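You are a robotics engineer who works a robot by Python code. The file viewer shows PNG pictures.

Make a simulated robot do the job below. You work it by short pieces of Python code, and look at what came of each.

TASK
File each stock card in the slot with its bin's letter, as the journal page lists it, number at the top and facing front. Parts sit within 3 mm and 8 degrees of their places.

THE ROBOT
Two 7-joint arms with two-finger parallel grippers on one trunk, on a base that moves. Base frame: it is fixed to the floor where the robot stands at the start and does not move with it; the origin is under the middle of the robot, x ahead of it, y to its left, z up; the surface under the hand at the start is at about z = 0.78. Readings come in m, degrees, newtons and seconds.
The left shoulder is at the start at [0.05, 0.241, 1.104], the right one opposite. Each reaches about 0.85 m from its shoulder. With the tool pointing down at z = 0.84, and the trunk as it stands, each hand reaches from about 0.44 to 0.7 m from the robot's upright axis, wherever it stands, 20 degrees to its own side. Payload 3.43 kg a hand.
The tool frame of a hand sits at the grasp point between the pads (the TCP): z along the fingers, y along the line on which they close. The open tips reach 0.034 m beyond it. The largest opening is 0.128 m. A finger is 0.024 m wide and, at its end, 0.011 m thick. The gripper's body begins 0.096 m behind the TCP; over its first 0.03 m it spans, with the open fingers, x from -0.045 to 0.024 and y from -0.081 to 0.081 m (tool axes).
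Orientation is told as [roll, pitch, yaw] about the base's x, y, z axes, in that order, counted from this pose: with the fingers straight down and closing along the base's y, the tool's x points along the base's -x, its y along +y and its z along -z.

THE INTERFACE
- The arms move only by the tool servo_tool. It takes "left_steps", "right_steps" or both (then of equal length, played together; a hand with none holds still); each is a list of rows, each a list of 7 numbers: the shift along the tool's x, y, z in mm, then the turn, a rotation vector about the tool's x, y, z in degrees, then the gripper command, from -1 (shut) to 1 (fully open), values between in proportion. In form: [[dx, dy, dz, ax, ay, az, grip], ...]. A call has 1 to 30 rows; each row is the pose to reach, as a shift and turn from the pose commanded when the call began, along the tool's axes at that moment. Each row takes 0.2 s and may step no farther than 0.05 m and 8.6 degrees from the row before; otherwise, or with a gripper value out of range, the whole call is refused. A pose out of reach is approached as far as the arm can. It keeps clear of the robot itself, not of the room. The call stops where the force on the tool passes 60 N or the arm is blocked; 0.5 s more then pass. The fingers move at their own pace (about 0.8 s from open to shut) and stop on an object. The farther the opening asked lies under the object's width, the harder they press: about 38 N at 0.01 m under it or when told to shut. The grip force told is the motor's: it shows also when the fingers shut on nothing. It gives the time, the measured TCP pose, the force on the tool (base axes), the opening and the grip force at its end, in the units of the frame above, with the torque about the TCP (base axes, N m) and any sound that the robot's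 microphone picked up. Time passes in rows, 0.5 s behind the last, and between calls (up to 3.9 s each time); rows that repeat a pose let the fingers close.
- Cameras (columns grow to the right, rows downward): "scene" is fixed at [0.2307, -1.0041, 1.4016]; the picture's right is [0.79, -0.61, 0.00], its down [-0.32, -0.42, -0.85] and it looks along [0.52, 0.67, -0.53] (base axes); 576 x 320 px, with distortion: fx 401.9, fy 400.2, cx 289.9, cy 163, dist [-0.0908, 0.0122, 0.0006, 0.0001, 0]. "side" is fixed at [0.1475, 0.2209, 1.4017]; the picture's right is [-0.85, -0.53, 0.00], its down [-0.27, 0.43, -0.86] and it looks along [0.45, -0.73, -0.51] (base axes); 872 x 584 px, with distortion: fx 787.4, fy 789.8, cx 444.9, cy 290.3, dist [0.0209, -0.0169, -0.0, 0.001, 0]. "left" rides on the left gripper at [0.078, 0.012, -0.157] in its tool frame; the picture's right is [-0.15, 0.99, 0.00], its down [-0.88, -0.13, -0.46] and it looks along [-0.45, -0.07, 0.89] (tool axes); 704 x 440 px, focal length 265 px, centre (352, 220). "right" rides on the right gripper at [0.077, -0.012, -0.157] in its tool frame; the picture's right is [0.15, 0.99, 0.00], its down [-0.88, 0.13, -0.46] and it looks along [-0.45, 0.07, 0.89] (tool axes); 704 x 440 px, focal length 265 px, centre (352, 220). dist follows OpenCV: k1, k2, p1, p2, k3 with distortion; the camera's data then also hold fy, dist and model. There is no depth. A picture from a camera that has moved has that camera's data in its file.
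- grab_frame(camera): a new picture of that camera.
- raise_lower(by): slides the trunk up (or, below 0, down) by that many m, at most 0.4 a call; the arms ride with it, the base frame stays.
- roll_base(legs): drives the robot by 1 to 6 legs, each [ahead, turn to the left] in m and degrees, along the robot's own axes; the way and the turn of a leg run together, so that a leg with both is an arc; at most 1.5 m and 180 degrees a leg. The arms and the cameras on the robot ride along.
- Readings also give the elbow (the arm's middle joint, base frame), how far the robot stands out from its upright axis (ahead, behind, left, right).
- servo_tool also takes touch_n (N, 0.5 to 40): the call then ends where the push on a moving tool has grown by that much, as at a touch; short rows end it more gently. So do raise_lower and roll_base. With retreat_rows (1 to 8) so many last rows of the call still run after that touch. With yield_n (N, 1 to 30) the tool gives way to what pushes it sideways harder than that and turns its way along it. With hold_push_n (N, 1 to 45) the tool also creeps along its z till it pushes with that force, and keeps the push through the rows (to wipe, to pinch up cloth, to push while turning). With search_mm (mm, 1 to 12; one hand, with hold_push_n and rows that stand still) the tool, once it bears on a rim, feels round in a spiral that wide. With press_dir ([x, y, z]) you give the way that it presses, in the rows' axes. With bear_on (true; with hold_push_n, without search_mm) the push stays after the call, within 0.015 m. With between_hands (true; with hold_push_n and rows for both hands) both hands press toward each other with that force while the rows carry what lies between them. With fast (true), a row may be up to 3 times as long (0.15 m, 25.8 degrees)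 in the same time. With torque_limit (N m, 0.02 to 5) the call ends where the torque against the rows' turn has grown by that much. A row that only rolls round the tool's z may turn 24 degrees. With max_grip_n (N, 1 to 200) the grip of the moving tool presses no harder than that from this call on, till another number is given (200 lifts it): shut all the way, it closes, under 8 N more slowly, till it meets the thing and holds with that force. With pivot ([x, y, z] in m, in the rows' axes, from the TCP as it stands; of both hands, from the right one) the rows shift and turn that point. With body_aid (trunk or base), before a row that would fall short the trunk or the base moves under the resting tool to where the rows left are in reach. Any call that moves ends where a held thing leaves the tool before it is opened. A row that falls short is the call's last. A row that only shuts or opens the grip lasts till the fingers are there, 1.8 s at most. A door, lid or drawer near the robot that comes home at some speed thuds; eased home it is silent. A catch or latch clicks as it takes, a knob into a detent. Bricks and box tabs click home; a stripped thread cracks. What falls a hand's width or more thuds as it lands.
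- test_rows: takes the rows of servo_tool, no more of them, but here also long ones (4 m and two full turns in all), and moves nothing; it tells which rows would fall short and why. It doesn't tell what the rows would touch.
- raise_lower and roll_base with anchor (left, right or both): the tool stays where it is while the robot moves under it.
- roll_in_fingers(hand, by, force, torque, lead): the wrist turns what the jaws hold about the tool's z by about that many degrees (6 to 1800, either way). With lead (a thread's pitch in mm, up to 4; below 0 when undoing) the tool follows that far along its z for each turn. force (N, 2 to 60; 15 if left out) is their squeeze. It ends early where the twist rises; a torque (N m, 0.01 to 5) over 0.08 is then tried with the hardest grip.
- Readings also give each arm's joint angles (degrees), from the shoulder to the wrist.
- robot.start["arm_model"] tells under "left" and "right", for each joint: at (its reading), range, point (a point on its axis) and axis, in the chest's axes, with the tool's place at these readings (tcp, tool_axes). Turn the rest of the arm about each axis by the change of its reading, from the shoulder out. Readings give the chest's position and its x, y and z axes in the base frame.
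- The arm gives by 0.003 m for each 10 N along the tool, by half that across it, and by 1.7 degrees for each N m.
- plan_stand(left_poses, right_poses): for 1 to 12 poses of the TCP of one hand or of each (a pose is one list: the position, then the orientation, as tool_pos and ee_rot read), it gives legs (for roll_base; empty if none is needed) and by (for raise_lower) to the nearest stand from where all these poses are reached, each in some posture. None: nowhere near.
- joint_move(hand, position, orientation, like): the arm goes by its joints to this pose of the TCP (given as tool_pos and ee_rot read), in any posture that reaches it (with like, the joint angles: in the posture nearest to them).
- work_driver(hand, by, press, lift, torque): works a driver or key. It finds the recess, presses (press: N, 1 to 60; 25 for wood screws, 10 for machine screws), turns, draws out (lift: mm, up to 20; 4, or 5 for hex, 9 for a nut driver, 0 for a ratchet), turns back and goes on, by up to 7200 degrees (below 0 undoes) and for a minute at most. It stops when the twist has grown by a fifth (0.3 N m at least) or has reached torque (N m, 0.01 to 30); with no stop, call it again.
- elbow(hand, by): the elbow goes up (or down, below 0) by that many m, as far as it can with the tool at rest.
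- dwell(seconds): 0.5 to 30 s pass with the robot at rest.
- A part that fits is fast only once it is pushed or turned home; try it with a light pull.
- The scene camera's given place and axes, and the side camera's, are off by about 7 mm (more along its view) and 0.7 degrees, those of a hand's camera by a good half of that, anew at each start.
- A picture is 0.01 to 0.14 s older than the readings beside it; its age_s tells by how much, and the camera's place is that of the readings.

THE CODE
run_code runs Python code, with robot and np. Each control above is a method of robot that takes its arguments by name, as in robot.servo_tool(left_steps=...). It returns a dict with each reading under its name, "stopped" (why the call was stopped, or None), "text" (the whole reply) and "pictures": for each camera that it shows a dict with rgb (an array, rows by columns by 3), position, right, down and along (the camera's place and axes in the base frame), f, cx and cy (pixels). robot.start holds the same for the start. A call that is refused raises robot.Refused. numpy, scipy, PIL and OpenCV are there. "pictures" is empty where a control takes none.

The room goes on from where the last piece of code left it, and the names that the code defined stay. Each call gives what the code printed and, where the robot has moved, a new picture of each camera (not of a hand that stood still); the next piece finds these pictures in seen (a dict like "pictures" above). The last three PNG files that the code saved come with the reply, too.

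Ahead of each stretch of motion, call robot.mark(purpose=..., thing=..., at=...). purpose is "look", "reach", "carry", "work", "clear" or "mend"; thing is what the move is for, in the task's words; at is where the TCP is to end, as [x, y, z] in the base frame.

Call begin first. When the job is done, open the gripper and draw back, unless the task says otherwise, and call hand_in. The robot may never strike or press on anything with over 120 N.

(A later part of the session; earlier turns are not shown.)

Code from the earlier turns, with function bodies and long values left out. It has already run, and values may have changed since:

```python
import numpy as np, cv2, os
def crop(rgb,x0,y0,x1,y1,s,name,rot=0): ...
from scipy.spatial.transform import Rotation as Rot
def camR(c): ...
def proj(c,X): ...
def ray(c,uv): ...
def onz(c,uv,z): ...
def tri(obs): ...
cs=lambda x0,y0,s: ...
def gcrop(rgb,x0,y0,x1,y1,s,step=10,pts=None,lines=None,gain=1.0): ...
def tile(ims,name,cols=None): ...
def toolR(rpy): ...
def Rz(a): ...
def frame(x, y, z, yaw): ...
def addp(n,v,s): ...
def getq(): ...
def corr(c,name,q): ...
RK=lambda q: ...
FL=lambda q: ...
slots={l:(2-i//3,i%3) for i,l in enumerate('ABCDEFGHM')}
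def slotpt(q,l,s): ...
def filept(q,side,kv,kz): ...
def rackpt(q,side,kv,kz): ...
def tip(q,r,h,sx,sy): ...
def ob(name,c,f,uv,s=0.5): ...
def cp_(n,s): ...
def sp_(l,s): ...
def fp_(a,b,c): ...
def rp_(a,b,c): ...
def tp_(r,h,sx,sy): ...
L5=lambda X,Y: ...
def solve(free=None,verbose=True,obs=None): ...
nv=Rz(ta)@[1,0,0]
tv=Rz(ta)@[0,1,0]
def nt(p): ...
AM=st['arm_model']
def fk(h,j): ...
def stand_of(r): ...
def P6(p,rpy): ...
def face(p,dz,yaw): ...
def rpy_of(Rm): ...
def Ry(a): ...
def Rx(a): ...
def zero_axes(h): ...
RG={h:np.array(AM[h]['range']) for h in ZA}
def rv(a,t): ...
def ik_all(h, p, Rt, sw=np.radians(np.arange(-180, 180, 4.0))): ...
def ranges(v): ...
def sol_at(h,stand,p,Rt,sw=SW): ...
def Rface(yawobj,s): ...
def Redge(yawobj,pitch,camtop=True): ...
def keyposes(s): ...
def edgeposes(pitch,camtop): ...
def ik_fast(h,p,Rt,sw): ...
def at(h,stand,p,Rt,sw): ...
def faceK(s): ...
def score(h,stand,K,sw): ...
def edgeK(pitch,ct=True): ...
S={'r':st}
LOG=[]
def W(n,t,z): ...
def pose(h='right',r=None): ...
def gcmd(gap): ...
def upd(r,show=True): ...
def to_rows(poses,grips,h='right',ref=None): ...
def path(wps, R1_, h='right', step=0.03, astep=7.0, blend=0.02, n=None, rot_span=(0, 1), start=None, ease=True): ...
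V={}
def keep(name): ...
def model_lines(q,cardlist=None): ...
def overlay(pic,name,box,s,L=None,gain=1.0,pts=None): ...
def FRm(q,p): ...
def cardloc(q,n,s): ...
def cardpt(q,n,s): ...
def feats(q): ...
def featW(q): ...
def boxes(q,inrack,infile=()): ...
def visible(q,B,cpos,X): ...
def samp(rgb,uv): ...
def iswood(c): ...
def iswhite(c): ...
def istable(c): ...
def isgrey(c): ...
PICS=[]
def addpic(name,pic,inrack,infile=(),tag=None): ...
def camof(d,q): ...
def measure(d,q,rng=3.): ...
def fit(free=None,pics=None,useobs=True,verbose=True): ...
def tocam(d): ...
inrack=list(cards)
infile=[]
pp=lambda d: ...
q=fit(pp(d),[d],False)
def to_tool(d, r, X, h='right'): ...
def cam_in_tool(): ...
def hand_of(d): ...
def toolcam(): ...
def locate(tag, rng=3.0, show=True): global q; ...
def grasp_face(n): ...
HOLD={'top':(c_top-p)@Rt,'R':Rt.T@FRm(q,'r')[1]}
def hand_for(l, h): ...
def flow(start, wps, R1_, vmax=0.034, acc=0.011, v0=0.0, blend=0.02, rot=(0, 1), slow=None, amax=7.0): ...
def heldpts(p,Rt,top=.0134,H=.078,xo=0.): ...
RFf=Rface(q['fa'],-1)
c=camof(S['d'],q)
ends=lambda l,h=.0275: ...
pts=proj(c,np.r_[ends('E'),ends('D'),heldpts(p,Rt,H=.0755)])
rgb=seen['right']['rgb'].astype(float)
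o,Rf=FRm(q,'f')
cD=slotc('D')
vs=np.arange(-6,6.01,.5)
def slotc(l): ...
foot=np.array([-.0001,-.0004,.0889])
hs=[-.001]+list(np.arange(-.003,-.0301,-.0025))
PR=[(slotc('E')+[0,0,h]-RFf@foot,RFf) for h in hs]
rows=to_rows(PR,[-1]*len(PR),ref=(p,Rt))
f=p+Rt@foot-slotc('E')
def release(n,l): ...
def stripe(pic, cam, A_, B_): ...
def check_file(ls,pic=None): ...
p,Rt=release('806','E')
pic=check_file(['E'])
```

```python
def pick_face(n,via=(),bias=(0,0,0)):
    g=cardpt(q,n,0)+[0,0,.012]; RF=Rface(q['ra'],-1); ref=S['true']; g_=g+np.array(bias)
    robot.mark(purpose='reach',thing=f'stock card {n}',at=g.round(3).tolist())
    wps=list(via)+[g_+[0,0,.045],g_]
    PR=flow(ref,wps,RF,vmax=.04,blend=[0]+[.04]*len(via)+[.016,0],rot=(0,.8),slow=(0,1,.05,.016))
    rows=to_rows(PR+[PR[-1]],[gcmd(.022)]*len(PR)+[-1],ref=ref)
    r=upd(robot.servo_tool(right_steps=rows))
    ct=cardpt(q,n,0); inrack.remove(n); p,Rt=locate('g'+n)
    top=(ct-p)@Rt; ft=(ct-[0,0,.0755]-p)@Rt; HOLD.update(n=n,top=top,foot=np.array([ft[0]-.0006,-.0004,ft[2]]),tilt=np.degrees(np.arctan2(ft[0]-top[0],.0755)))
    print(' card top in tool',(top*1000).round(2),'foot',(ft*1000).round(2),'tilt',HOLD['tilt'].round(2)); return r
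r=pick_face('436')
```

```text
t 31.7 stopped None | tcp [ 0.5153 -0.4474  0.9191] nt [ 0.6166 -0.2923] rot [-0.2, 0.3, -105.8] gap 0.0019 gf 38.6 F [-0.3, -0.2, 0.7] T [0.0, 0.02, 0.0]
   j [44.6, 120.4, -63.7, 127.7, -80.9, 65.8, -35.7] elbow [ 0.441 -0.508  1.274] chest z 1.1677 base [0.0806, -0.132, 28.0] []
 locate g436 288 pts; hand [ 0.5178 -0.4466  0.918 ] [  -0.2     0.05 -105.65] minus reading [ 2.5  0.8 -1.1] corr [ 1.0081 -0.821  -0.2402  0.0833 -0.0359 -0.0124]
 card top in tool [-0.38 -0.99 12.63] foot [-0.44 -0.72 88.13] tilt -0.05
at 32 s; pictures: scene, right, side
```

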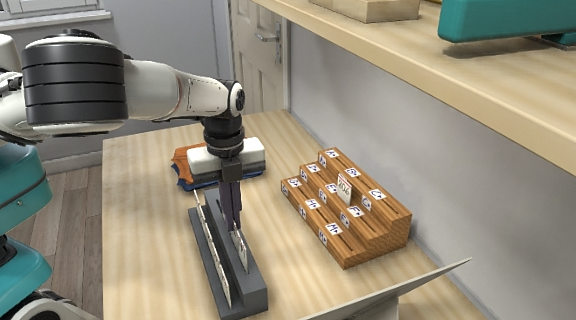

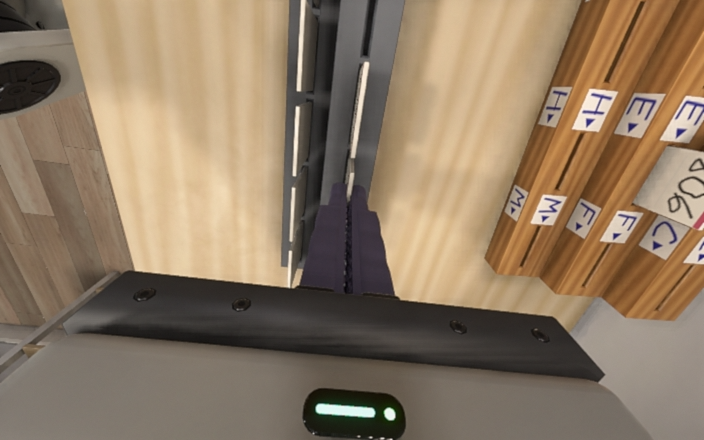

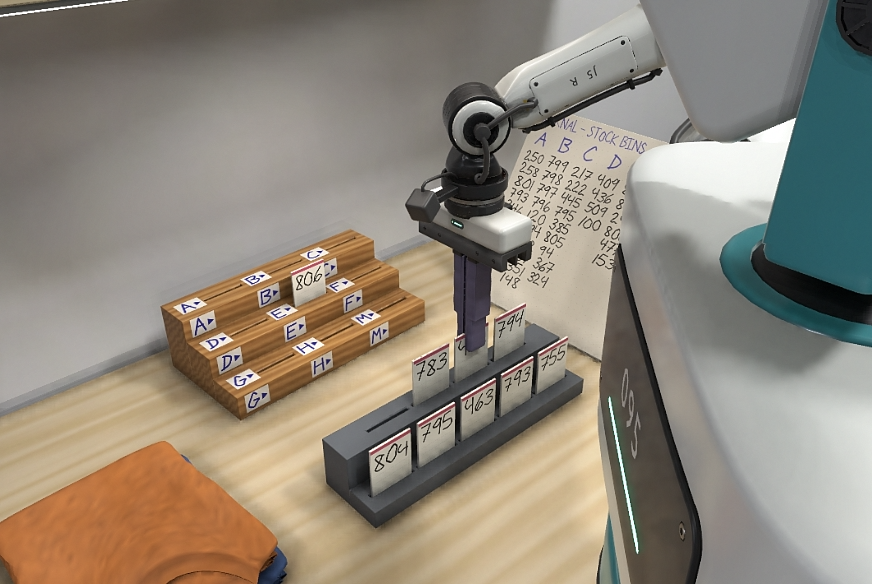

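```python
def jac(h,j):
    m=AM[h];T=np.eye(4);ax=[];pt=[]
    for i in range(7):
        a=np.array(m['axis'][i],float);a/=np.linalg.norm(a);p_=np.array(m['point'][i])
        ax.append(T[:3,:3]@a);pt.append(T[:3,:3]@p_+T[:3,3])
        Rm=Rot.from_rotvec(a*np.radians(j[i]-m['at'][i])).as_matrix();Ti=np.eye(4);Ti[:3,:3]=Rm;Ti[:3,3]=p_-Rm@p_;T=T@Ti
    e=T[:3,:3]@np.array(m['tcp'])+T[:3,3]
    return np.array([np.r_[np.cross(a,e-p_),a] for a,p_ in zip(ax,pt)]).T
def simulate(r,PR,h='right',show=1,gain=0.0):
    j=np.array(r[h+'_joint angles'],float);o=np.array(r['chest position']);Rc=np.array(r['chest axes']).T;out=[]
    for k,(p_,Rt_) in enumerate(PR):
        for it in range(12):
            pf,Rf_,el,wr=fk(h,j); e=np.r_[Rc.T@(p_-o)-pf,Rot.from_matrix(Rc.T@Rt_@Rf_.T).as_rotvec()]
            J=jac(h,j); dj=J.T@np.linalg.solve(J@J.T+1e-5*np.eye(6),e)*(.3 if it<8 else 1); j=np.clip(j+np.degrees(dj),RG[h][:,0]+2,RG[h][:,1]-2)
        pf,Rf_,el,wr=fk(h,j); out.append((j.copy(),nt(o+Rc@el),np.linalg.norm(Rc.T@(p_-o)-pf)))
        if show and (k%show==0 or k==len(PR)-1): print('   ',j.round(),out[-1][1].round(3),round(out[-1][2]*1000,1))
    return out
rA=V['g806'][0]; simulate(rA,path([pose('right',rA)[0]+[0,0,.04],pose('right',V['hE'][0])[0]],RFf,start=pose('right',rA)),show=50); print(V['hE'][0]['right_joint angles'])
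rB=LOG[-2]; simulate(rB,path([pose()[0]+[0,0,.045],pose()[0]],pose()[1],start=pose('right',rB)),show=50); print(S['r']['right_joint angles'])
def carry_path(l,lift,via=(),h=.007,corner=.011,drop=.014):
    p,Rt=S['true']; RFf=Rface(q['fa'],-1); tgt=slotc(l)+[0,0,h]-RFf@HOLD['foot']
    wps=[p+[0,0,lift]]+list(via)+[tgt+[0,0,drop],tgt]
    return flow((p,Rt),wps,RFf,blend=[0,.016]+[.03]*len(via)+[corner,0],rot=(.2,.85),slow=(.026,.013,.015,.012))
p,Rt=S['true']
PR=carry_path('D',.042,via=[p+nv*.05+[0,0,.044]]); print([tuple((nt(x[0])*1000).round().astype(int).tolist()) for x in PR]); _=simulate(S['r'],PR)
```

```text
[ 43.  92. -45. 127. -91.  87. -11.] [ 0.541 -0.457  1.175] 0.0
    [  68.   64.  -43.   50. -115.  103.  -71.] [ 0.609 -0.341  1.125] 0.0
[67.2, 63.7, -42.1, 48.6, -115.8, 103.3, -71.5]
    [  66.   66.  -42.   52. -114.  103.  -71.] [ 0.606 -0.349  1.125] 0.0
    [ 46. 120. -65. 128. -81.  67. -35.] [ 0.441 -0.508  1.27 ] 0.0
[44.6, 120.4, -63.7, 127.7, -80.9, 65.8, -35.7]
[(619, -291, 925), (619, -291, 938), (620, -291, 951), (639, -291, 961), (670, -287, 962), (698, -271, 961), (725, -252, 960), (753, -234, 959), (780, -215, 958), (807, -197, 957), (834, -179, 957), (859, -161, 956), (876, -150, 955), (883, -145, 948), (883, -145, 941)]
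    [ 45. 120. -62. 127. -80.  67. -36.] [ 0.442 -0.506  1.275] 0.0
    [ 45. 121. -61. 127. -78.  69. -36.] [ 0.437 -0.507  1.277] 0.0
    [ 46. 122. -59. 127. -77.  71. -37.] [ 0.433 -0.508  1.279] 0.0
    [ 46. 120. -56. 123. -75.  74. -39.] [ 0.443 -0.505  1.274] 0.0
    [ 44. 115. -53. 116. -76.  77. -40.] [ 0.466 -0.499  1.259] 0.0
    [ 42. 108. -47. 110. -79.  82. -40.] [ 0.494 -0.488  1.236] 0.0
    [ 41.  99. -42. 103. -83.  88. -40.] [ 0.522 -0.473  1.206] 0.0
    [ 42.  90. -37.  97. -89.  95. -41.] [ 0.547 -0.452  1.169] 0.0
    [ 46.  81. -35.  89. -97. 102. -44.] [ 0.569 -0.422  1.137] 0.0
    [  53.   72.  -36.   80. -104.  106.  -48.] [ 0.587 -0.388  1.117] 0.0
    [  59.   65.  -38.   71. -110.  107.  -53.] [ 0.602 -0.352  1.109] 0.0
    [  66.   59.  -41.   60. -116.  107.  -57.] [ 0.614 -0.317  1.111] 0.0
    [  70.   55.  -42.   52. -119.  106.  -61.] [ 0.62  -0.291  1.117] 0.0
    [  71.   53.  -43.   48. -120.  105.  -63.] [ 0.622 -0.279  1.118] 0.0
    [  71.   53.  -43.   48. -120.  104.  -63.] [ 0.622 -0.279  1.115] 0.0
at 32 s; pictures: none, as the robot has not moved
```

```python
def foot_rel(l):
    p,Rt=S['true']; return (p+Rt@HOLD['foot']-slotc(l))@FRm(q,'f')[1]*1000
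def show_foot(l,name='a.png'):
    p,Rt=S['true']; c=camof(S['d'],q); f=HOLD['foot']; t_=HOLD['top']
    cor=np.array([p+Rt@(f+[.027,0,0]),p+Rt@[t_[0]+.027-.0003,0,t_[2]]])
    pts=proj(c,np.r_[ends(l),cor]); print(' px slot end, foot corner, top corner',pts[[0,2,3]].round(1).tolist())
    cS=corr(S['side'],'side',q); u=proj(cS,slotc(l))[0].astype(int)
    tile([gcrop(S['d']['pic']['rgb'],332,132,372,192,14,pts=pts,gain=1.2),gcrop(S['side']['rgb'],u[0]-35,u[1]-60,u[0]+35,u[1]+24,10)],name)
def carry(n,l,PR):
    ref=S['true']; robot.mark(purpose='carry',thing=f'stock card {n} to slot {l}',at=(slotc(l)+[0,0,HOLD['foot'][2]-.0235]).round(3).tolist())
    r=upd(robot.servo_tool(right_steps=to_rows(PR,[-1]*len(PR),ref=ref)))
    locate('h'+l); S['side']=robot.grab_frame(camera='side')['pictures']['side']; print(' foot rel slot (u,v,w)',foot_rel(l).round(2)); show_foot(l)
carry('436','D',PR)
```

```text
t 35.1 stopped None | tcp [ 0.808  -0.3773  0.9433] nt [ 0.8797 -0.1461] rot [0.0, 0.2, -102.1] gap 0.0019 gf 38.1 F [-0.2, -0.1, -0.8] T [-0.01, 0.0, -0.03]
   j [69.6, 53.4, -42.7, 50.0, -119.6, 104.3, -61.9] elbow [ 0.622 -0.286  1.116] chest z 1.1678 base [0.0806, -0.132, 28.0] []
 locate hD 206 pts; hand [ 0.8095 -0.3744  0.9421] [   0.15    0.1  -102.09] minus reading [ 1.5  2.9 -1.2] corr [ 1.1606 -0.5528  0.2117 -0.0274 -0.0903 -0.0414]
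 foot rel slot (u,v,w) [-2.09 -2.68  8.19]
 px slot end, foot corner, top corner [[353.7, 149.8], [351.1, 149.5], [352.0, 173.3]]
at 35 s; pictures: scene, right, side, a.png
```

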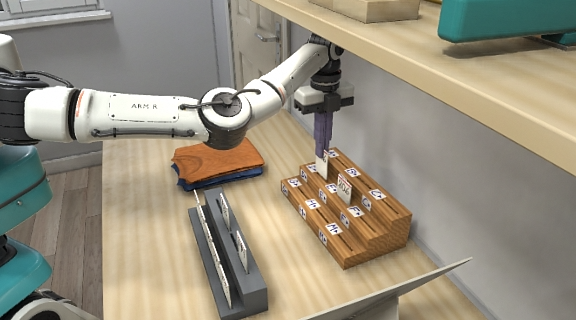

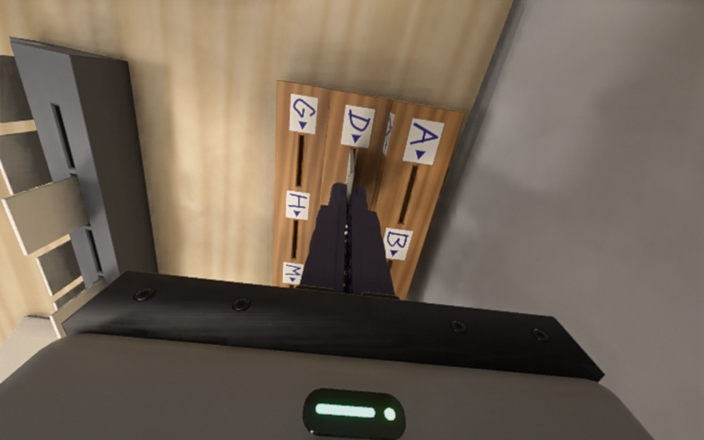

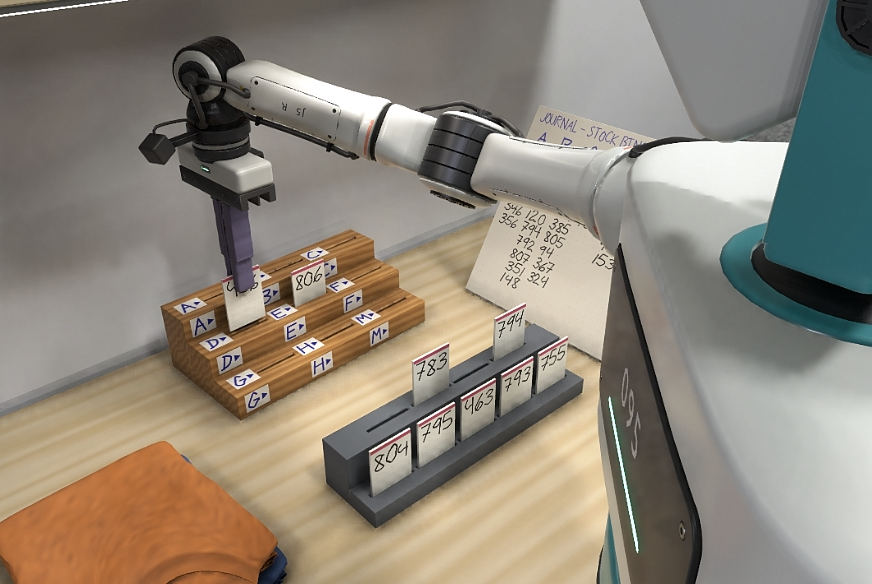

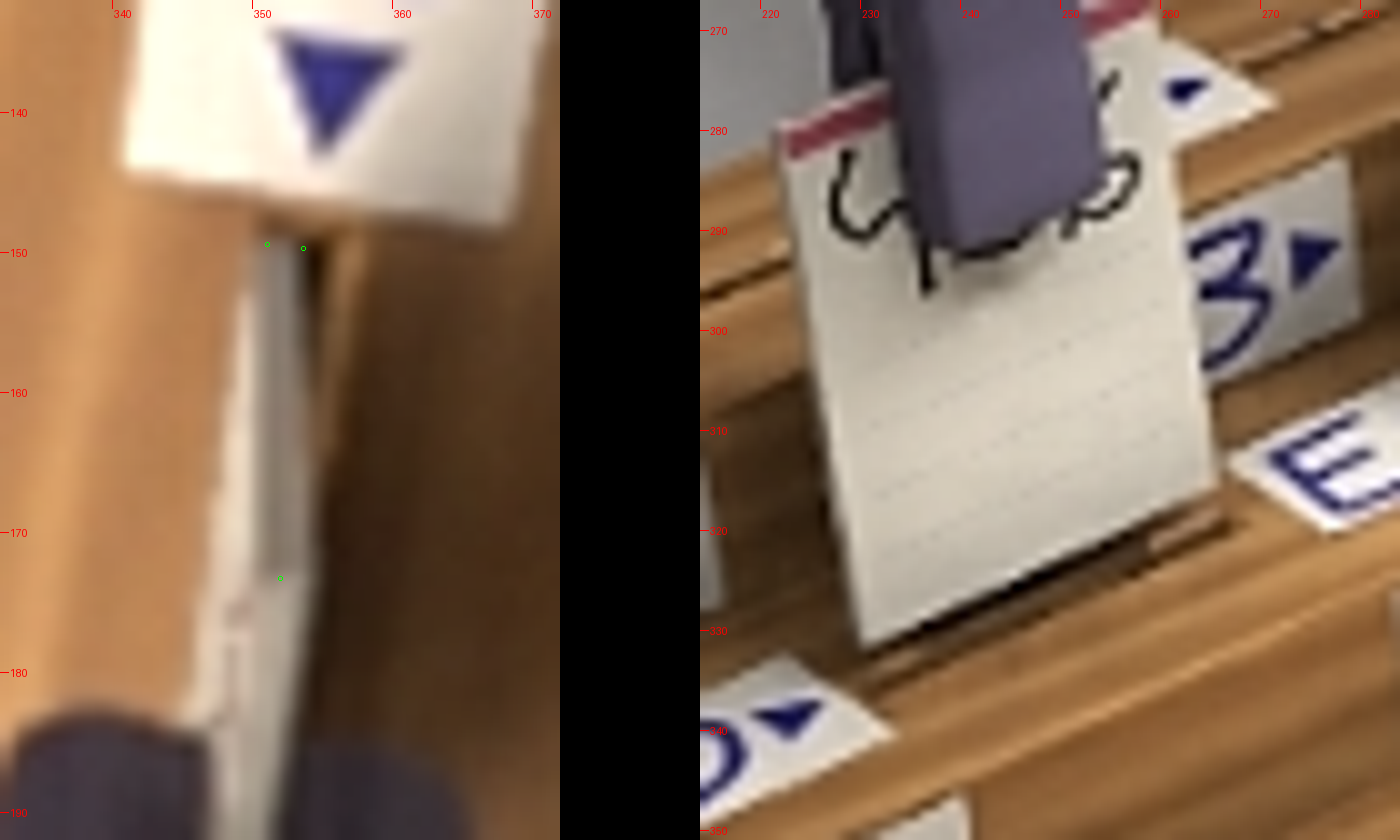

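```python
def insert(l,touch=10,RT=None,off=(0,0)):
    p,Rt=S['true']; RT=Rface(q['fa'],-1) if RT is None else RT; h0=foot_rel(l)[2]/1000; Rf=FRm(q,'f')[1]
    hs=[max(h0-.002,.004),.002,-.001,-.004,-.008,-.012,-.016,-.0195,-.022,-.024,-.0255,-.027,-.0285]
    PR=[(slotc(l)+Rf@[off[0],off[1],h]-RT@HOLD['foot'],RT) for h in hs]
    r=upd(robot.servo_tool(right_steps=to_rows(PR,[-1]*len(PR),ref=(p,Rt)),touch_n=touch))
    locate('i'+l+str(len(PICS))); f=foot_rel(l); print(' foot rel slot (u,v,w)',f.round(2)); return f
f=insert('D')
```

```text
t 38.0 stopped None | tcp [ 0.8108 -0.3803  0.9115] nt [ 0.8832 -0.1483] rot [-0.1, 0.2, -102.2] gap 0.0019 gf 38.4 F [-2.7, 0.9, 8.4] T [-0.03, 0.23, -0.03]
   j [66.8, 52.7, -43.2, 47.4, -119.2, 100.0, -63.2] elbow [ 0.618 -0.283  1.101] chest z 1.1686 base [0.0806, -0.132, 28.0] []
 locate iD19 177 pts; hand [ 0.8123 -0.3777  0.9103] [   0.01    0.19 -102.22] minus reading [ 1.5  2.6 -1.2] corr [ 0.9972 -0.2582 -1.5233 -0.0016 -0.0862  0.004 ]
 foot rel slot (u,v,w) [  0.45   0.51 -23.58]
at 38 s; pictures: scene, right, side
```

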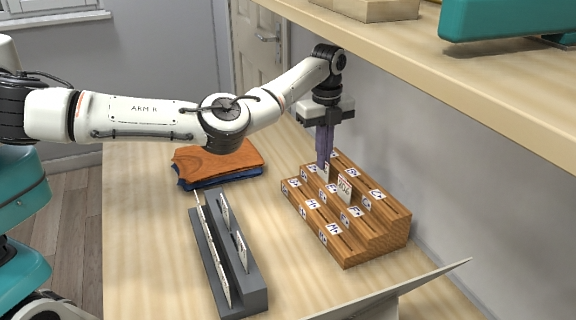

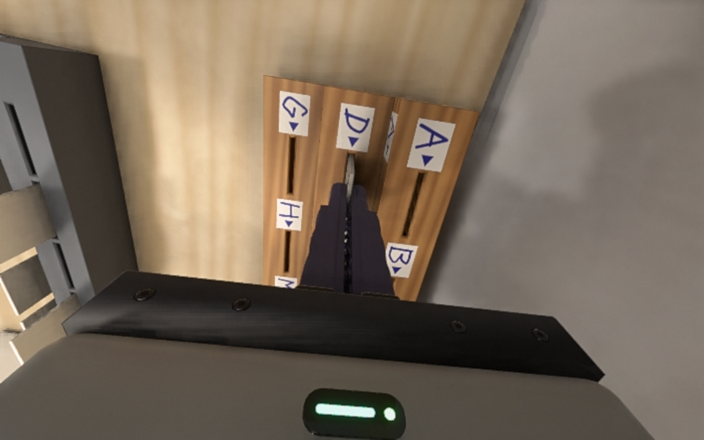

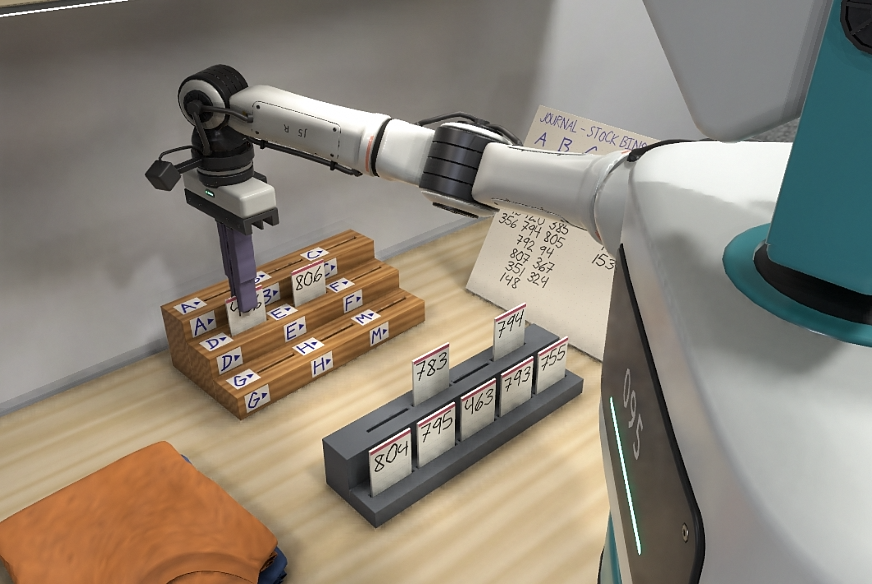

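```python
release('436','D'); check_file(['D','E'])
r=pick_face('783')
assert r['stopped'] is None and .001<r['right_finger_gap']<.004
p,Rt=S['true']
PR=carry_path('G',.040,via=[p+nv*.06+[0,0,.040]],drop=.022,corner=.018); print([tuple((nt(x[0])*1000).round().astype(int).tolist()) for x in PR]); o=simulate(S['r'],PR,show=4)
assert all(e[1][2]<1.21 or e[1][0]<.56 for e in o)
carry('783','G',PR)
```

```text
t 40.5 stopped None | tcp [ 0.8124 -0.3805  0.9448] nt [ 0.8848 -0.148 ] rot [-0.2, 0.2, -102.2] gap 0.022 gf 0.1 F [-0.3, -0.3, 0.0] T [0.01, -0.02, 0.0]
   j [71.5, 52.8, -43.9, 47.0, -119.8, 104.0, -63.5] elbow [ 0.622 -0.281  1.118] chest z 1.1684 base [0.0806, -0.132, 28.0] []
 locate cD 194 pts; hand [ 0.8136 -0.3789  0.9444] [  -0.13    0.16 -102.26] minus reading [ 1.2  1.6 -0.4] corr [ 0.5995 -1.31   -0.491  -0.0934 -0.1889  0.0456]
 slot D stripe vs 52 mm top [-3.05, -3.02]
 slot E stripe vs 52 mm top [-3.14, -3.02]
 rack 804 [-3.88, -3.8]
 rack 795 [-3.81, -3.89]
 rack 463 [-3.84, -3.87]
t 44.1 stopped None | tcp [ 0.5316 -0.3852  0.9177] nt [ 0.6156 -0.2281] rot [0.0, 0.0, -105.2] gap 0.002 gf 38.4 F [-0.1, -0.9, 0.4] T [-0.01, -0.04, -0.01]
   j [36.8, 109.8, -50.0, 129.1, -84.6, 71.3, -22.1] elbow [ 0.491 -0.487  1.251] chest z 1.1684 base [0.0806, -0.132, 28.0] []
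 locate g783 358 pts; hand [ 0.5334 -0.3847  0.9171] [   0.14   -0.08 -105.2 ] minus reading [ 1.8  0.5 -0.6] corr [ 1.3104 -0.2869 -0.1832  0.084  -0.2286 -0.0367]
 card top in tool [-0.2   0.49 11.74] foot [-0.09  0.31 87.24] tilt 0.08
[(617, -227, 924), (617, -227, 936), (619, -227, 950), (638, -227, 957), (669, -225, 956), (700, -215, 953), (728, -201, 949), (756, -186, 944), (785, -171, 939), (810, -158, 935), (826, -150, 928), (829, -148, 917), (830, -148, 910)]
    [ 37. 110. -49. 129. -84.  73. -22.] [ 0.492 -0.486  1.248] 0.0
    [ 37. 104. -40. 117. -81.  83. -29.] [ 0.51  -0.478  1.226] 0.0
    [  48.   71.  -34.   86. -104.  104.  -42.] [ 0.586 -0.386  1.107] 0.0
    [  55.   61.  -38.   71. -112.  103.  -50.] [ 0.602 -0.337  1.088] 0.0
t 47.0 stopped None | tcp [ 0.7587 -0.3674  0.911 ] nt [ 0.8296 -0.1498] rot [-0.3, 0.1, -102.7] gap 0.002 gf 37.8 F [-0.5, -0.6, -0.7] T [0.0, 0.04, 0.0]
   j [54.5, 61.2, -37.8, 70.2, -112.4, 102.7, -50.2] elbow [ 0.601 -0.334  1.091] chest z 1.1693 base [0.0806, -0.132, 28.0] []
 locate hG 236 pts; hand [ 0.7604 -0.3655  0.9099] [  -0.26   -0.05 -102.52] minus reading [ 1.7  1.9 -1.1] corr [ 0.3853 -0.1439 -0.2407  0.0876 -0.27   -0.0788]
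 foot rel slot (u,v,w) [-0.51  0.77  6.88]
 px slot end, foot corner, top corner [[350.2, 147.6], [351.2, 149.3], [352.1, 173.4]]
at 47 s; pictures: scene, right, side, a.png
```

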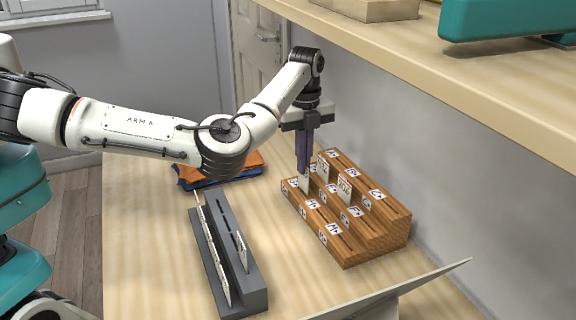

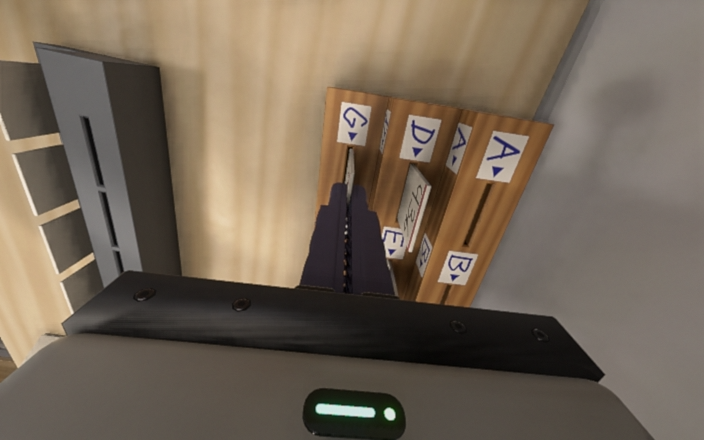

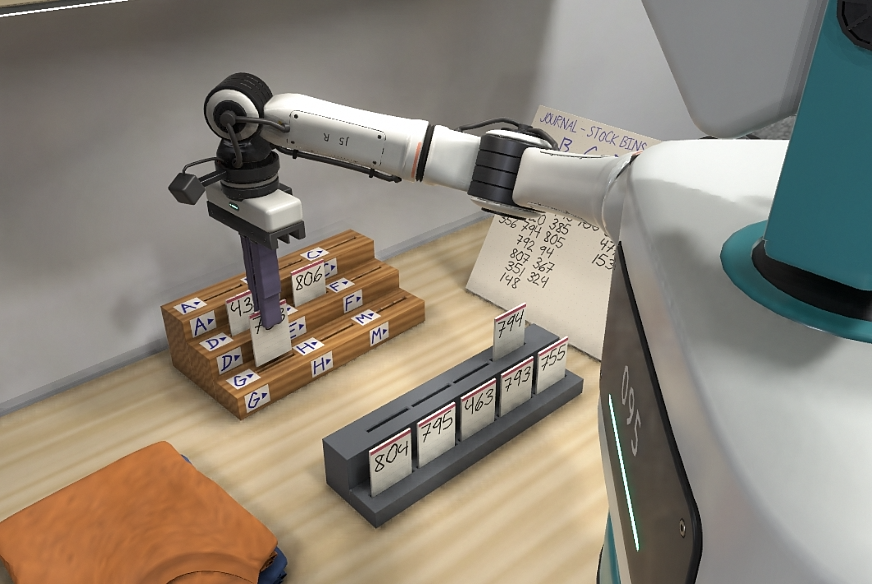

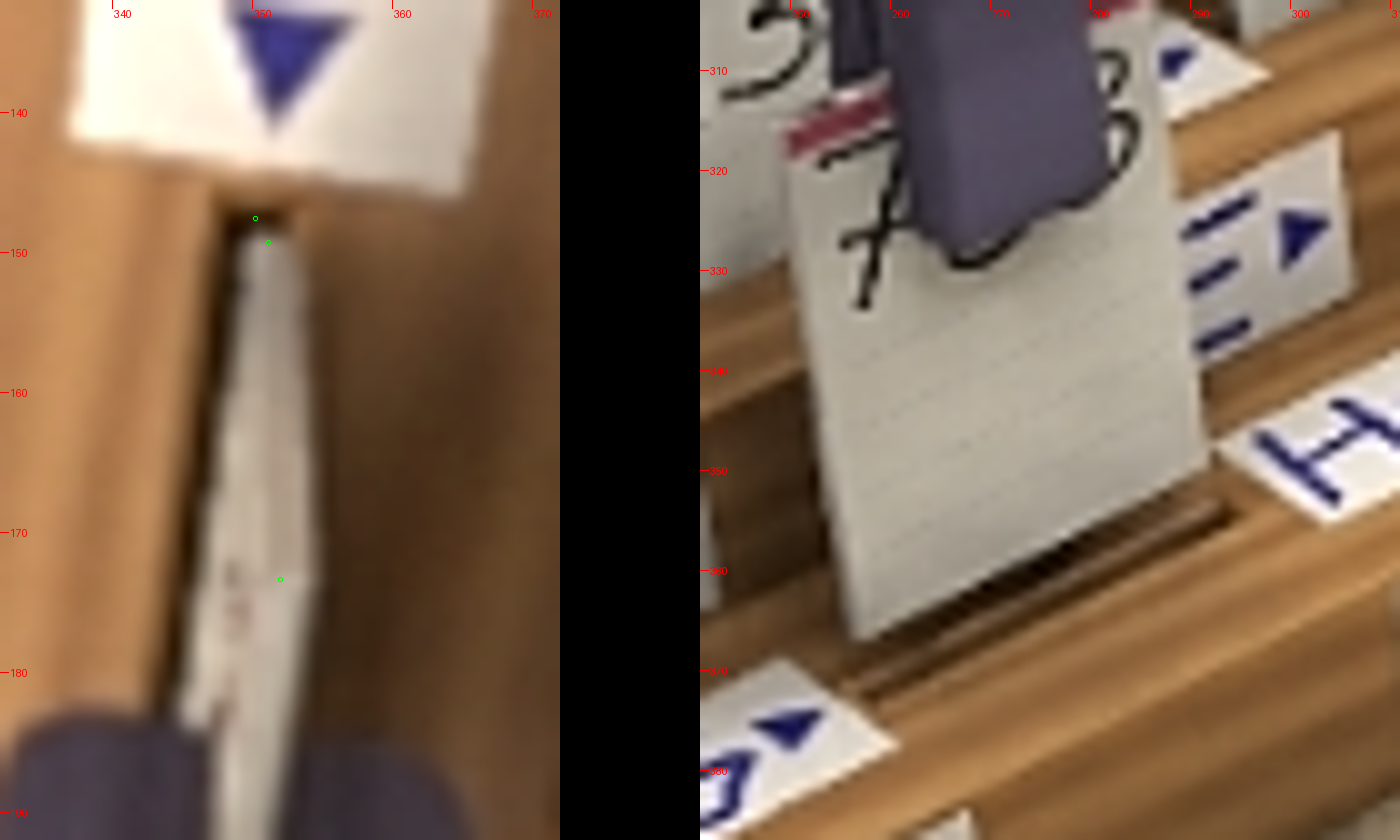

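```python
def insert(l,touch=9,RT=None,off=(0,0)):
    p,Rt=S['true']; RT=Rface(q['fa'],-1) if RT is None else RT; h0=foot_rel(l)[2]/1000; Rf=FRm(q,'f')[1]
    hs=[max(h0-.002,.004),.002,-.001,-.004,-.008,-.012,-.016,-.0195,-.0225,-.0245,-.026]
    PR=[(slotc(l)+Rf@[off[0],off[1],h]-RT@HOLD['foot'],RT) for h in hs]
    r=upd(robot.servo_tool(right_steps=to_rows(PR,[-1]*len(PR),ref=(p,Rt)),touch_n=touch))
    locate('i'+l+str(len(PICS))); f=foot_rel(l); print(' foot rel slot (u,v,w)',f.round(2)); return f
def release(n,l,gap=.014):
    p,Rt=S['true']; up=.040
    robot.mark(purpose='clear',thing=f'stock card {n} in slot {l}',at=(p+[0,0,up]).round(3).tolist())
    PR=[(p+[0,0,h],Rt) for h in (0,.007,.02,.033,up)]
    r=upd(robot.servo_tool(right_steps=to_rows(PR,[gcmd(gap)]*5,ref=(p,Rt)))); infile.append(l)
    return locate('c'+l)
def pick_path(n,via=(),depth=.018):
    g=cardpt(q,n,0)+[0,0,.034-depth]; RF=Rface(q['ra'],-1)
    return flow(S['true'],list(via)+[g+[0,0,.042],g],RF,vmax=.04,blend=[0]+[.04]*len(via)+[.015,0],rot=(0,.8),slow=(0,1,.05,.015))
def pick_face(n,PR,gap=.014):
    robot.mark(purpose='reach',thing=f'stock card {n}',at=PR[-1][0].round(3).tolist())
    rows=to_rows(PR+[PR[-1]],[gcmd(gap)]*len(PR)+[-1],ref=S['true'])
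    r=upd(robot.servo_tool(right_steps=rows))
    ct=cardpt(q,n,0); inrack.remove(n); p,Rt=locate('g'+n)
    top=(ct-p)@Rt; ft=(ct-[0,0,.0755]-p)@Rt; HOLD.update(n=n,top=top,foot=np.array([ft[0]-.0006,-.0004,ft[2]]),tilt=np.degrees(np.arctan2(ft[0]-top[0],.0755)))
    print(' card top in tool',(top*1000).round(2),'foot',(ft*1000).round(2),'tilt',HOLD['tilt'].round(2)); return r
pl=lambda PR:print([tuple((nt(x[0])*1000).round().astype(int).tolist()) for x in PR])
f=insert('G')
assert f[2]<-22.3
release('783','G'); check_file(['G'])
PR=pick_path('804'); pl(PR); o=simulate(S['r'],PR,show=2)
```

```text
t 49.4 stopped None | tcp [ 0.757  -0.3683  0.8806] nt [ 0.8282 -0.1512] rot [0.1, 0.0, -102.2] gap 0.002 gf 37.5 F [-0.7, -0.5, 2.6] T [0.03, 0.0, 0.0]
   j [50.5, 61.5, -38.4, 70.8, -112.2, 98.2, -50.2] elbow [ 0.6   -0.342  1.084] chest z 1.1693 base [0.0806, -0.132, 28.0] []
 locate iG23 218 pts; hand [ 0.7582 -0.3664  0.8797] [   0.24   -0.15 -102.04] minus reading [ 1.2  1.9 -0.9] corr [ 0.0957 -0.2355  0.1141  0.0226 -0.1534  0.0012]
 foot rel slot (u,v,w) [  0.96  -0.4  -23.34]
t 51.2 stopped None | tcp [ 0.757  -0.3691  0.919 ] nt [ 0.8284 -0.1519] rot [0.1, 0.0, -102.2] gap 0.014 gf 0.1 F [-0.1, 0.0, 0.3] T [0.01, 0.01, 0.04]
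   j [54.8, 62.1, -38.0, 71.8, -111.8, 103.1, -49.9] elbow [ 0.601 -0.34   1.095] chest z 1.1693 base [0.0806, -0.132, 28.0] []
 locate cG 236 pts; hand [ 0.7583 -0.3667  0.9174] [   0.29   -0.16 -102.06] minus reading [ 1.3  2.4 -1.6] corr [-0.0527 -0.3386 -0.5256  0.0371 -0.1386  0.0259]
 slot G stripe vs 52 mm top [-3.38, -3.23]
 rack 804 [-4.09, -4.11]
 rack 795 [-4.02, -4.04]
 rack 463 [-3.98, -4.0]
[(822, -149, 918), (806, -148, 918), (779, -146, 918), (744, -143, 919), (706, -141, 919), (669, -138, 920), (632, -136, 920), (604, -134, 921), (586, -132, 921), (575, -132, 914), (573, -131, 900), (573, -131, 886), (573, -131, 879)]
    [  54.   63.  -38.   74. -111.  103.  -48.] [ 0.6   -0.343  1.092] 0.0
    [  48.   68.  -36.   87. -106.  103.  -39.] [ 0.589 -0.371  1.094] 0.0
    [  39.   75.  -34.  105. -100.   99.  -24.] [ 0.574 -0.407  1.11 ] 0.0
    [ 35.  81. -33. 122. -96.  96. -10.] [ 0.563 -0.427  1.128] 0.0
    [ 34.  82. -33. 131. -95.  95.  -1.] [ 0.561 -0.431  1.133] 0.0
    [ 31.  82. -36. 133. -98.  92.   1.] [ 0.56  -0.432  1.13 ] 0.0
    [  29.   81.  -37.  132. -101.   89.    1.] [ 0.559 -0.432  1.125] 0.0
at 51 s; pictures: scene, right, side
```

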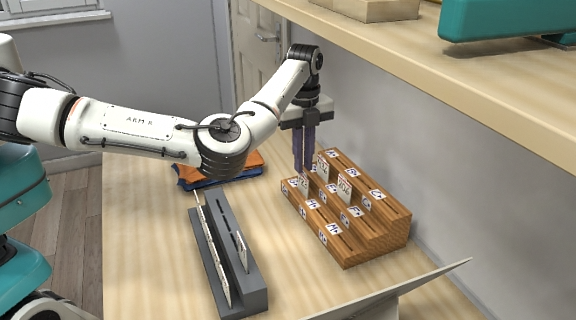

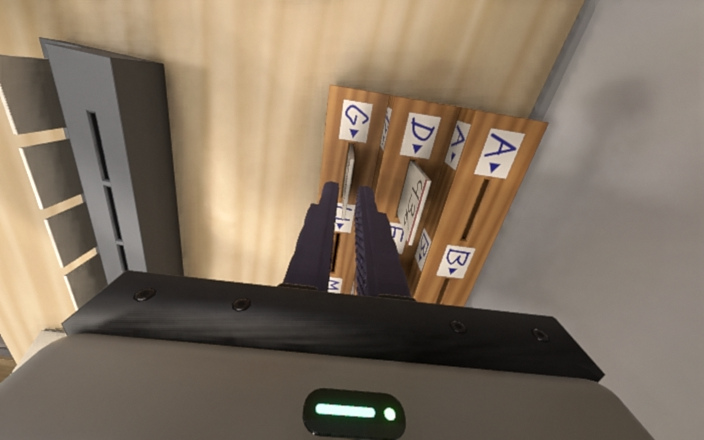

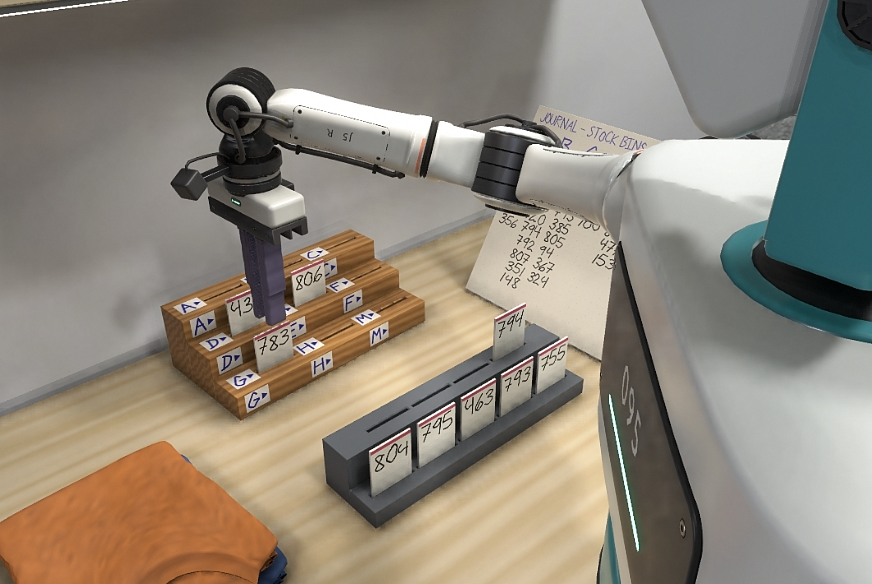

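```python
def fake(r,j): d=dict(r); d['right_joint angles']=j; return d
RFr=Rface(q['ra'],-1);RFf=Rface(q['fa'],-1)
def carry_wps(n,l,p):
    if n=='804': return dict(lift=.078,via=[p+nv*.06+[0,0,.078]],drop=.014,corner=.011)
    if n=='463': return dict(lift=.078,via=[p+nv*.085+[0,0,.078]],drop=.022,corner=.018)
    if n=='755': return dict(lift=.092,via=[p+tv*.125+nv*.005+[0,0,.092],p+tv*.13+nv*.09+[0,0,.08]],drop=.022,corner=.018)
sv=S['true'];svH=dict(HOLD); rr=S['r']; HOLD['foot']=np.array([0,0,.0915])
for n,l in [('804','F'),('463','M'),('755','H')]:
    PR=pick_path(n); o=simulate(rr,PR,show=0); rr=fake(rr,o[-1][0]); S['true']=PR[-1]; print('pick',n,o[-1][0].round(),o[-1][1].round(3),'max err',max(e[2] for e in o).round(4))
    PR=carry_path(l,**carry_wps(n,l,PR[-1][0])); print('carry',len(PR)); o=simulate(rr,PR,show=2); rr=fake(rr,o[-1][0]); S['true']=(PR[-1][0]+[0,0,.01],PR[-1][1])
S['true']=sv;HOLD.update(svH)
```

```text
pick 804 [  29.   81.  -37.  132. -101.   89.    1.] [ 0.559 -0.432  1.125] max err 0.0
carry 19
    [  29.   81.  -37.  132. -100.   90.    1.] [ 0.559 -0.432  1.127] 0.0
    [ 33.  82. -34. 133. -96.  94.   1.] [ 0.56  -0.431  1.132] 0.0
    [ 39.  81. -30. 130. -90. 102.  -1.] [ 0.565 -0.425  1.133] 0.0
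    [ 39.  81. -30. 118. -92. 101. -14.] [ 0.564 -0.428  1.137] 0.0
    [ 37.  88. -31. 109. -90.  96. -27.] [ 0.552 -0.445  1.161] 0.0
    [ 36.  89. -31.  97. -90.  95. -40.] [ 0.549 -0.449  1.166] 0.0
    [ 38.  85. -30.  83. -95.  98. -54.] [ 0.556 -0.439  1.152] 0.0
    [  48.   78.  -29.   64. -106.  103.  -69.] [ 0.574 -0.411  1.131] 0.0
    [  62.   70.  -33.   45. -119.  104.  -83.] [ 0.596 -0.373  1.13 ] 0.0
    [  63.   69.  -33.   40. -121.  102.  -86.] [ 0.599 -0.365  1.129] 0.0
pick 463 [ 31. 118. -60. 137. -91.  55. -20.] [ 0.471 -0.485  1.286] max err 0.0
carry 16
    [ 31. 119. -59. 137. -90.  56. -21.] [ 0.467 -0.485  1.29 ] 0.0
    [ 33. 122. -56. 138. -84.  59. -24.] [ 0.453 -0.488  1.301] 0.0
    [ 37. 125. -50. 135. -74.  66. -29.] [ 0.436 -0.492  1.309] 0.0
    [ 33. 117. -45. 121. -75.  71. -36.] [ 0.472 -0.485  1.284] 0.0
    [ 31. 111. -43. 107. -75.  75. -46.] [ 0.494 -0.48   1.262] 0.0
    [ 28. 104. -39.  91. -78.  80. -57.] [ 0.517 -0.472  1.231] 0.0
    [ 29.  92. -30.  73. -88.  89. -67.] [ 0.543 -0.454  1.177] 0.0
    [ 31.  85. -27.  66. -95.  92. -72.] [ 0.555 -0.441  1.149] 0.0
    [ 31.  85. -28.  65. -95.  91. -72.] [ 0.555 -0.441  1.148] 0.0
pick 755 [ 34. 134. -81. 129. -78.  41. -55.] [ 0.4   -0.488  1.339] max err 0.0
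carry 19
    [ 34. 136. -81. 129. -77.  42. -55.] [ 0.395 -0.488  1.342] 0.0
    [ 36. 139. -78. 130. -72.  46. -59.] [ 0.376 -0.486  1.351] 0.0
    [ 39. 145. -71. 130. -64.  56. -63.] [ 0.344 -0.484  1.362] 4.5
    [ 34. 142. -59. 134. -64.  56. -50.] [ 0.372 -0.473  1.369] 0.0
    [ 24. 134. -44. 133. -65.  57. -38.] [ 0.426 -0.458  1.363] 0.0
    [ 16. 125. -37. 120. -66.  61. -41.] [ 0.474 -0.452  1.336] 0.0
    [  7. 116. -27. 105. -68.  67. -47.] [ 0.514 -0.443  1.3  ] 0.0
    [-14. 110.  -5.  88. -69.  72. -54.] [ 0.552 -0.421  1.265] 0.0
    [-36. 114.   9.  73. -62.  70. -62.] [ 0.578 -0.382  1.262] 0.0
    [-40. 114.  11.  72. -60.  68. -63.] [ 0.584 -0.376  1.256] 0.0
at 51 s; pictures: none, as the robot has not moved
```

```python
r=pick_face('804',pick_path('804'))
assert r['stopped'] is None and .001<r['right_finger_gap']<.004 and np.linalg.norm(r['right_wrist_force'])<4
PR=carry_path('F',**carry_wps('804','F',S['true'][0])); pl(PR); o=simulate(S['r'],PR,show=6)
assert all(e[1][2]<1.21 or e[1][0]<.56 for e in o)
carry('804','F',PR)
```

```text
t 54.6 stopped None | tcp [ 0.5151 -0.2832  0.8806] nt [ 0.5723 -0.1342] rot [-0.3, 0.3, -105.7] gap 0.0019 gf 37.6 F [0.1, -0.2, -0.9] T [0.03, 0.02, 0.02]
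   j [28.1, 82.4, -37.3, 132.5, -100.8, 87.7, 0.6] elbow [ 0.558 -0.435  1.131] chest z 1.1693 base [0.0806, -0.132, 28.0] []
 locate g804 185 pts; hand [ 0.5171 -0.2818  0.8786] [  -0.22    0.13 -105.6 ] minus reading [ 2.   1.4 -2. ] corr [-0.1002 -1.0119  0.0791  0.0655 -0.0868  0.0305]
 card top in tool [ 0.89 -0.33 15.23] foot [ 0.71 -0.05 90.73] tilt -0.13
[(574, -132, 885), (574, -132, 898), (574, -132, 911), (574, -132, 934), (588, -132, 957), (620, -134, 957), (650, -146, 957), (675, -166, 957), (700, -187, 957), (725, -207, 957), (750, -227, 957), (775, -248, 957), (800, -268, 957), (825, -288, 957), (850, -309, 957), (873, -327, 957), (888, -340, 957), (895, -345, 950), (895, -345, 943)]
    [  29.   82.  -37.  132. -100.   89.    1.] [ 0.558 -0.433  1.128] 0.0
    [ 39.  82. -30. 118. -91. 101. -14.] [ 0.563 -0.429  1.138] 0.0
    [ 38.  85. -30.  83. -95.  98. -54.] [ 0.556 -0.439  1.152] 0.0
    [  63.   68.  -33.   40. -121.  102.  -86.] [ 0.6   -0.365  1.129] 0.0
t 58.9 stopped None | tcp [ 0.7689 -0.5749  0.9451] nt [ 0.8952 -0.3469] rot [0.2, 0.0, -102.0] gap 0.0019 gf 38.2 F [-0.6, 1.1, 0.8] T [-0.04, 0.0, -0.02]
   j [62.6, 68.7, -32.2, 40.5, -121.1, 102.1, -86.3] elbow [ 0.599 -0.37   1.129] chest z 1.1693 base [0.0806, -0.132, 28.0] []
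 locate hF 127 pts; hand [ 0.771  -0.5716  0.9446] [   0.18   -0.09 -102.08] minus reading [ 2.1  3.3 -0.5] corr [ 1.8243  0.3906  0.3569  0.1293 -0.1143 -0.0778]
 foot rel slot (u,v,w) [-2.04  1.35  8.15]
 px slot end, foot corner, top corner [[349.7, 147.3], [351.3, 147.6], [352.3, 170.3]]
at 59 s; pictures: scene, right, side, a.png
```

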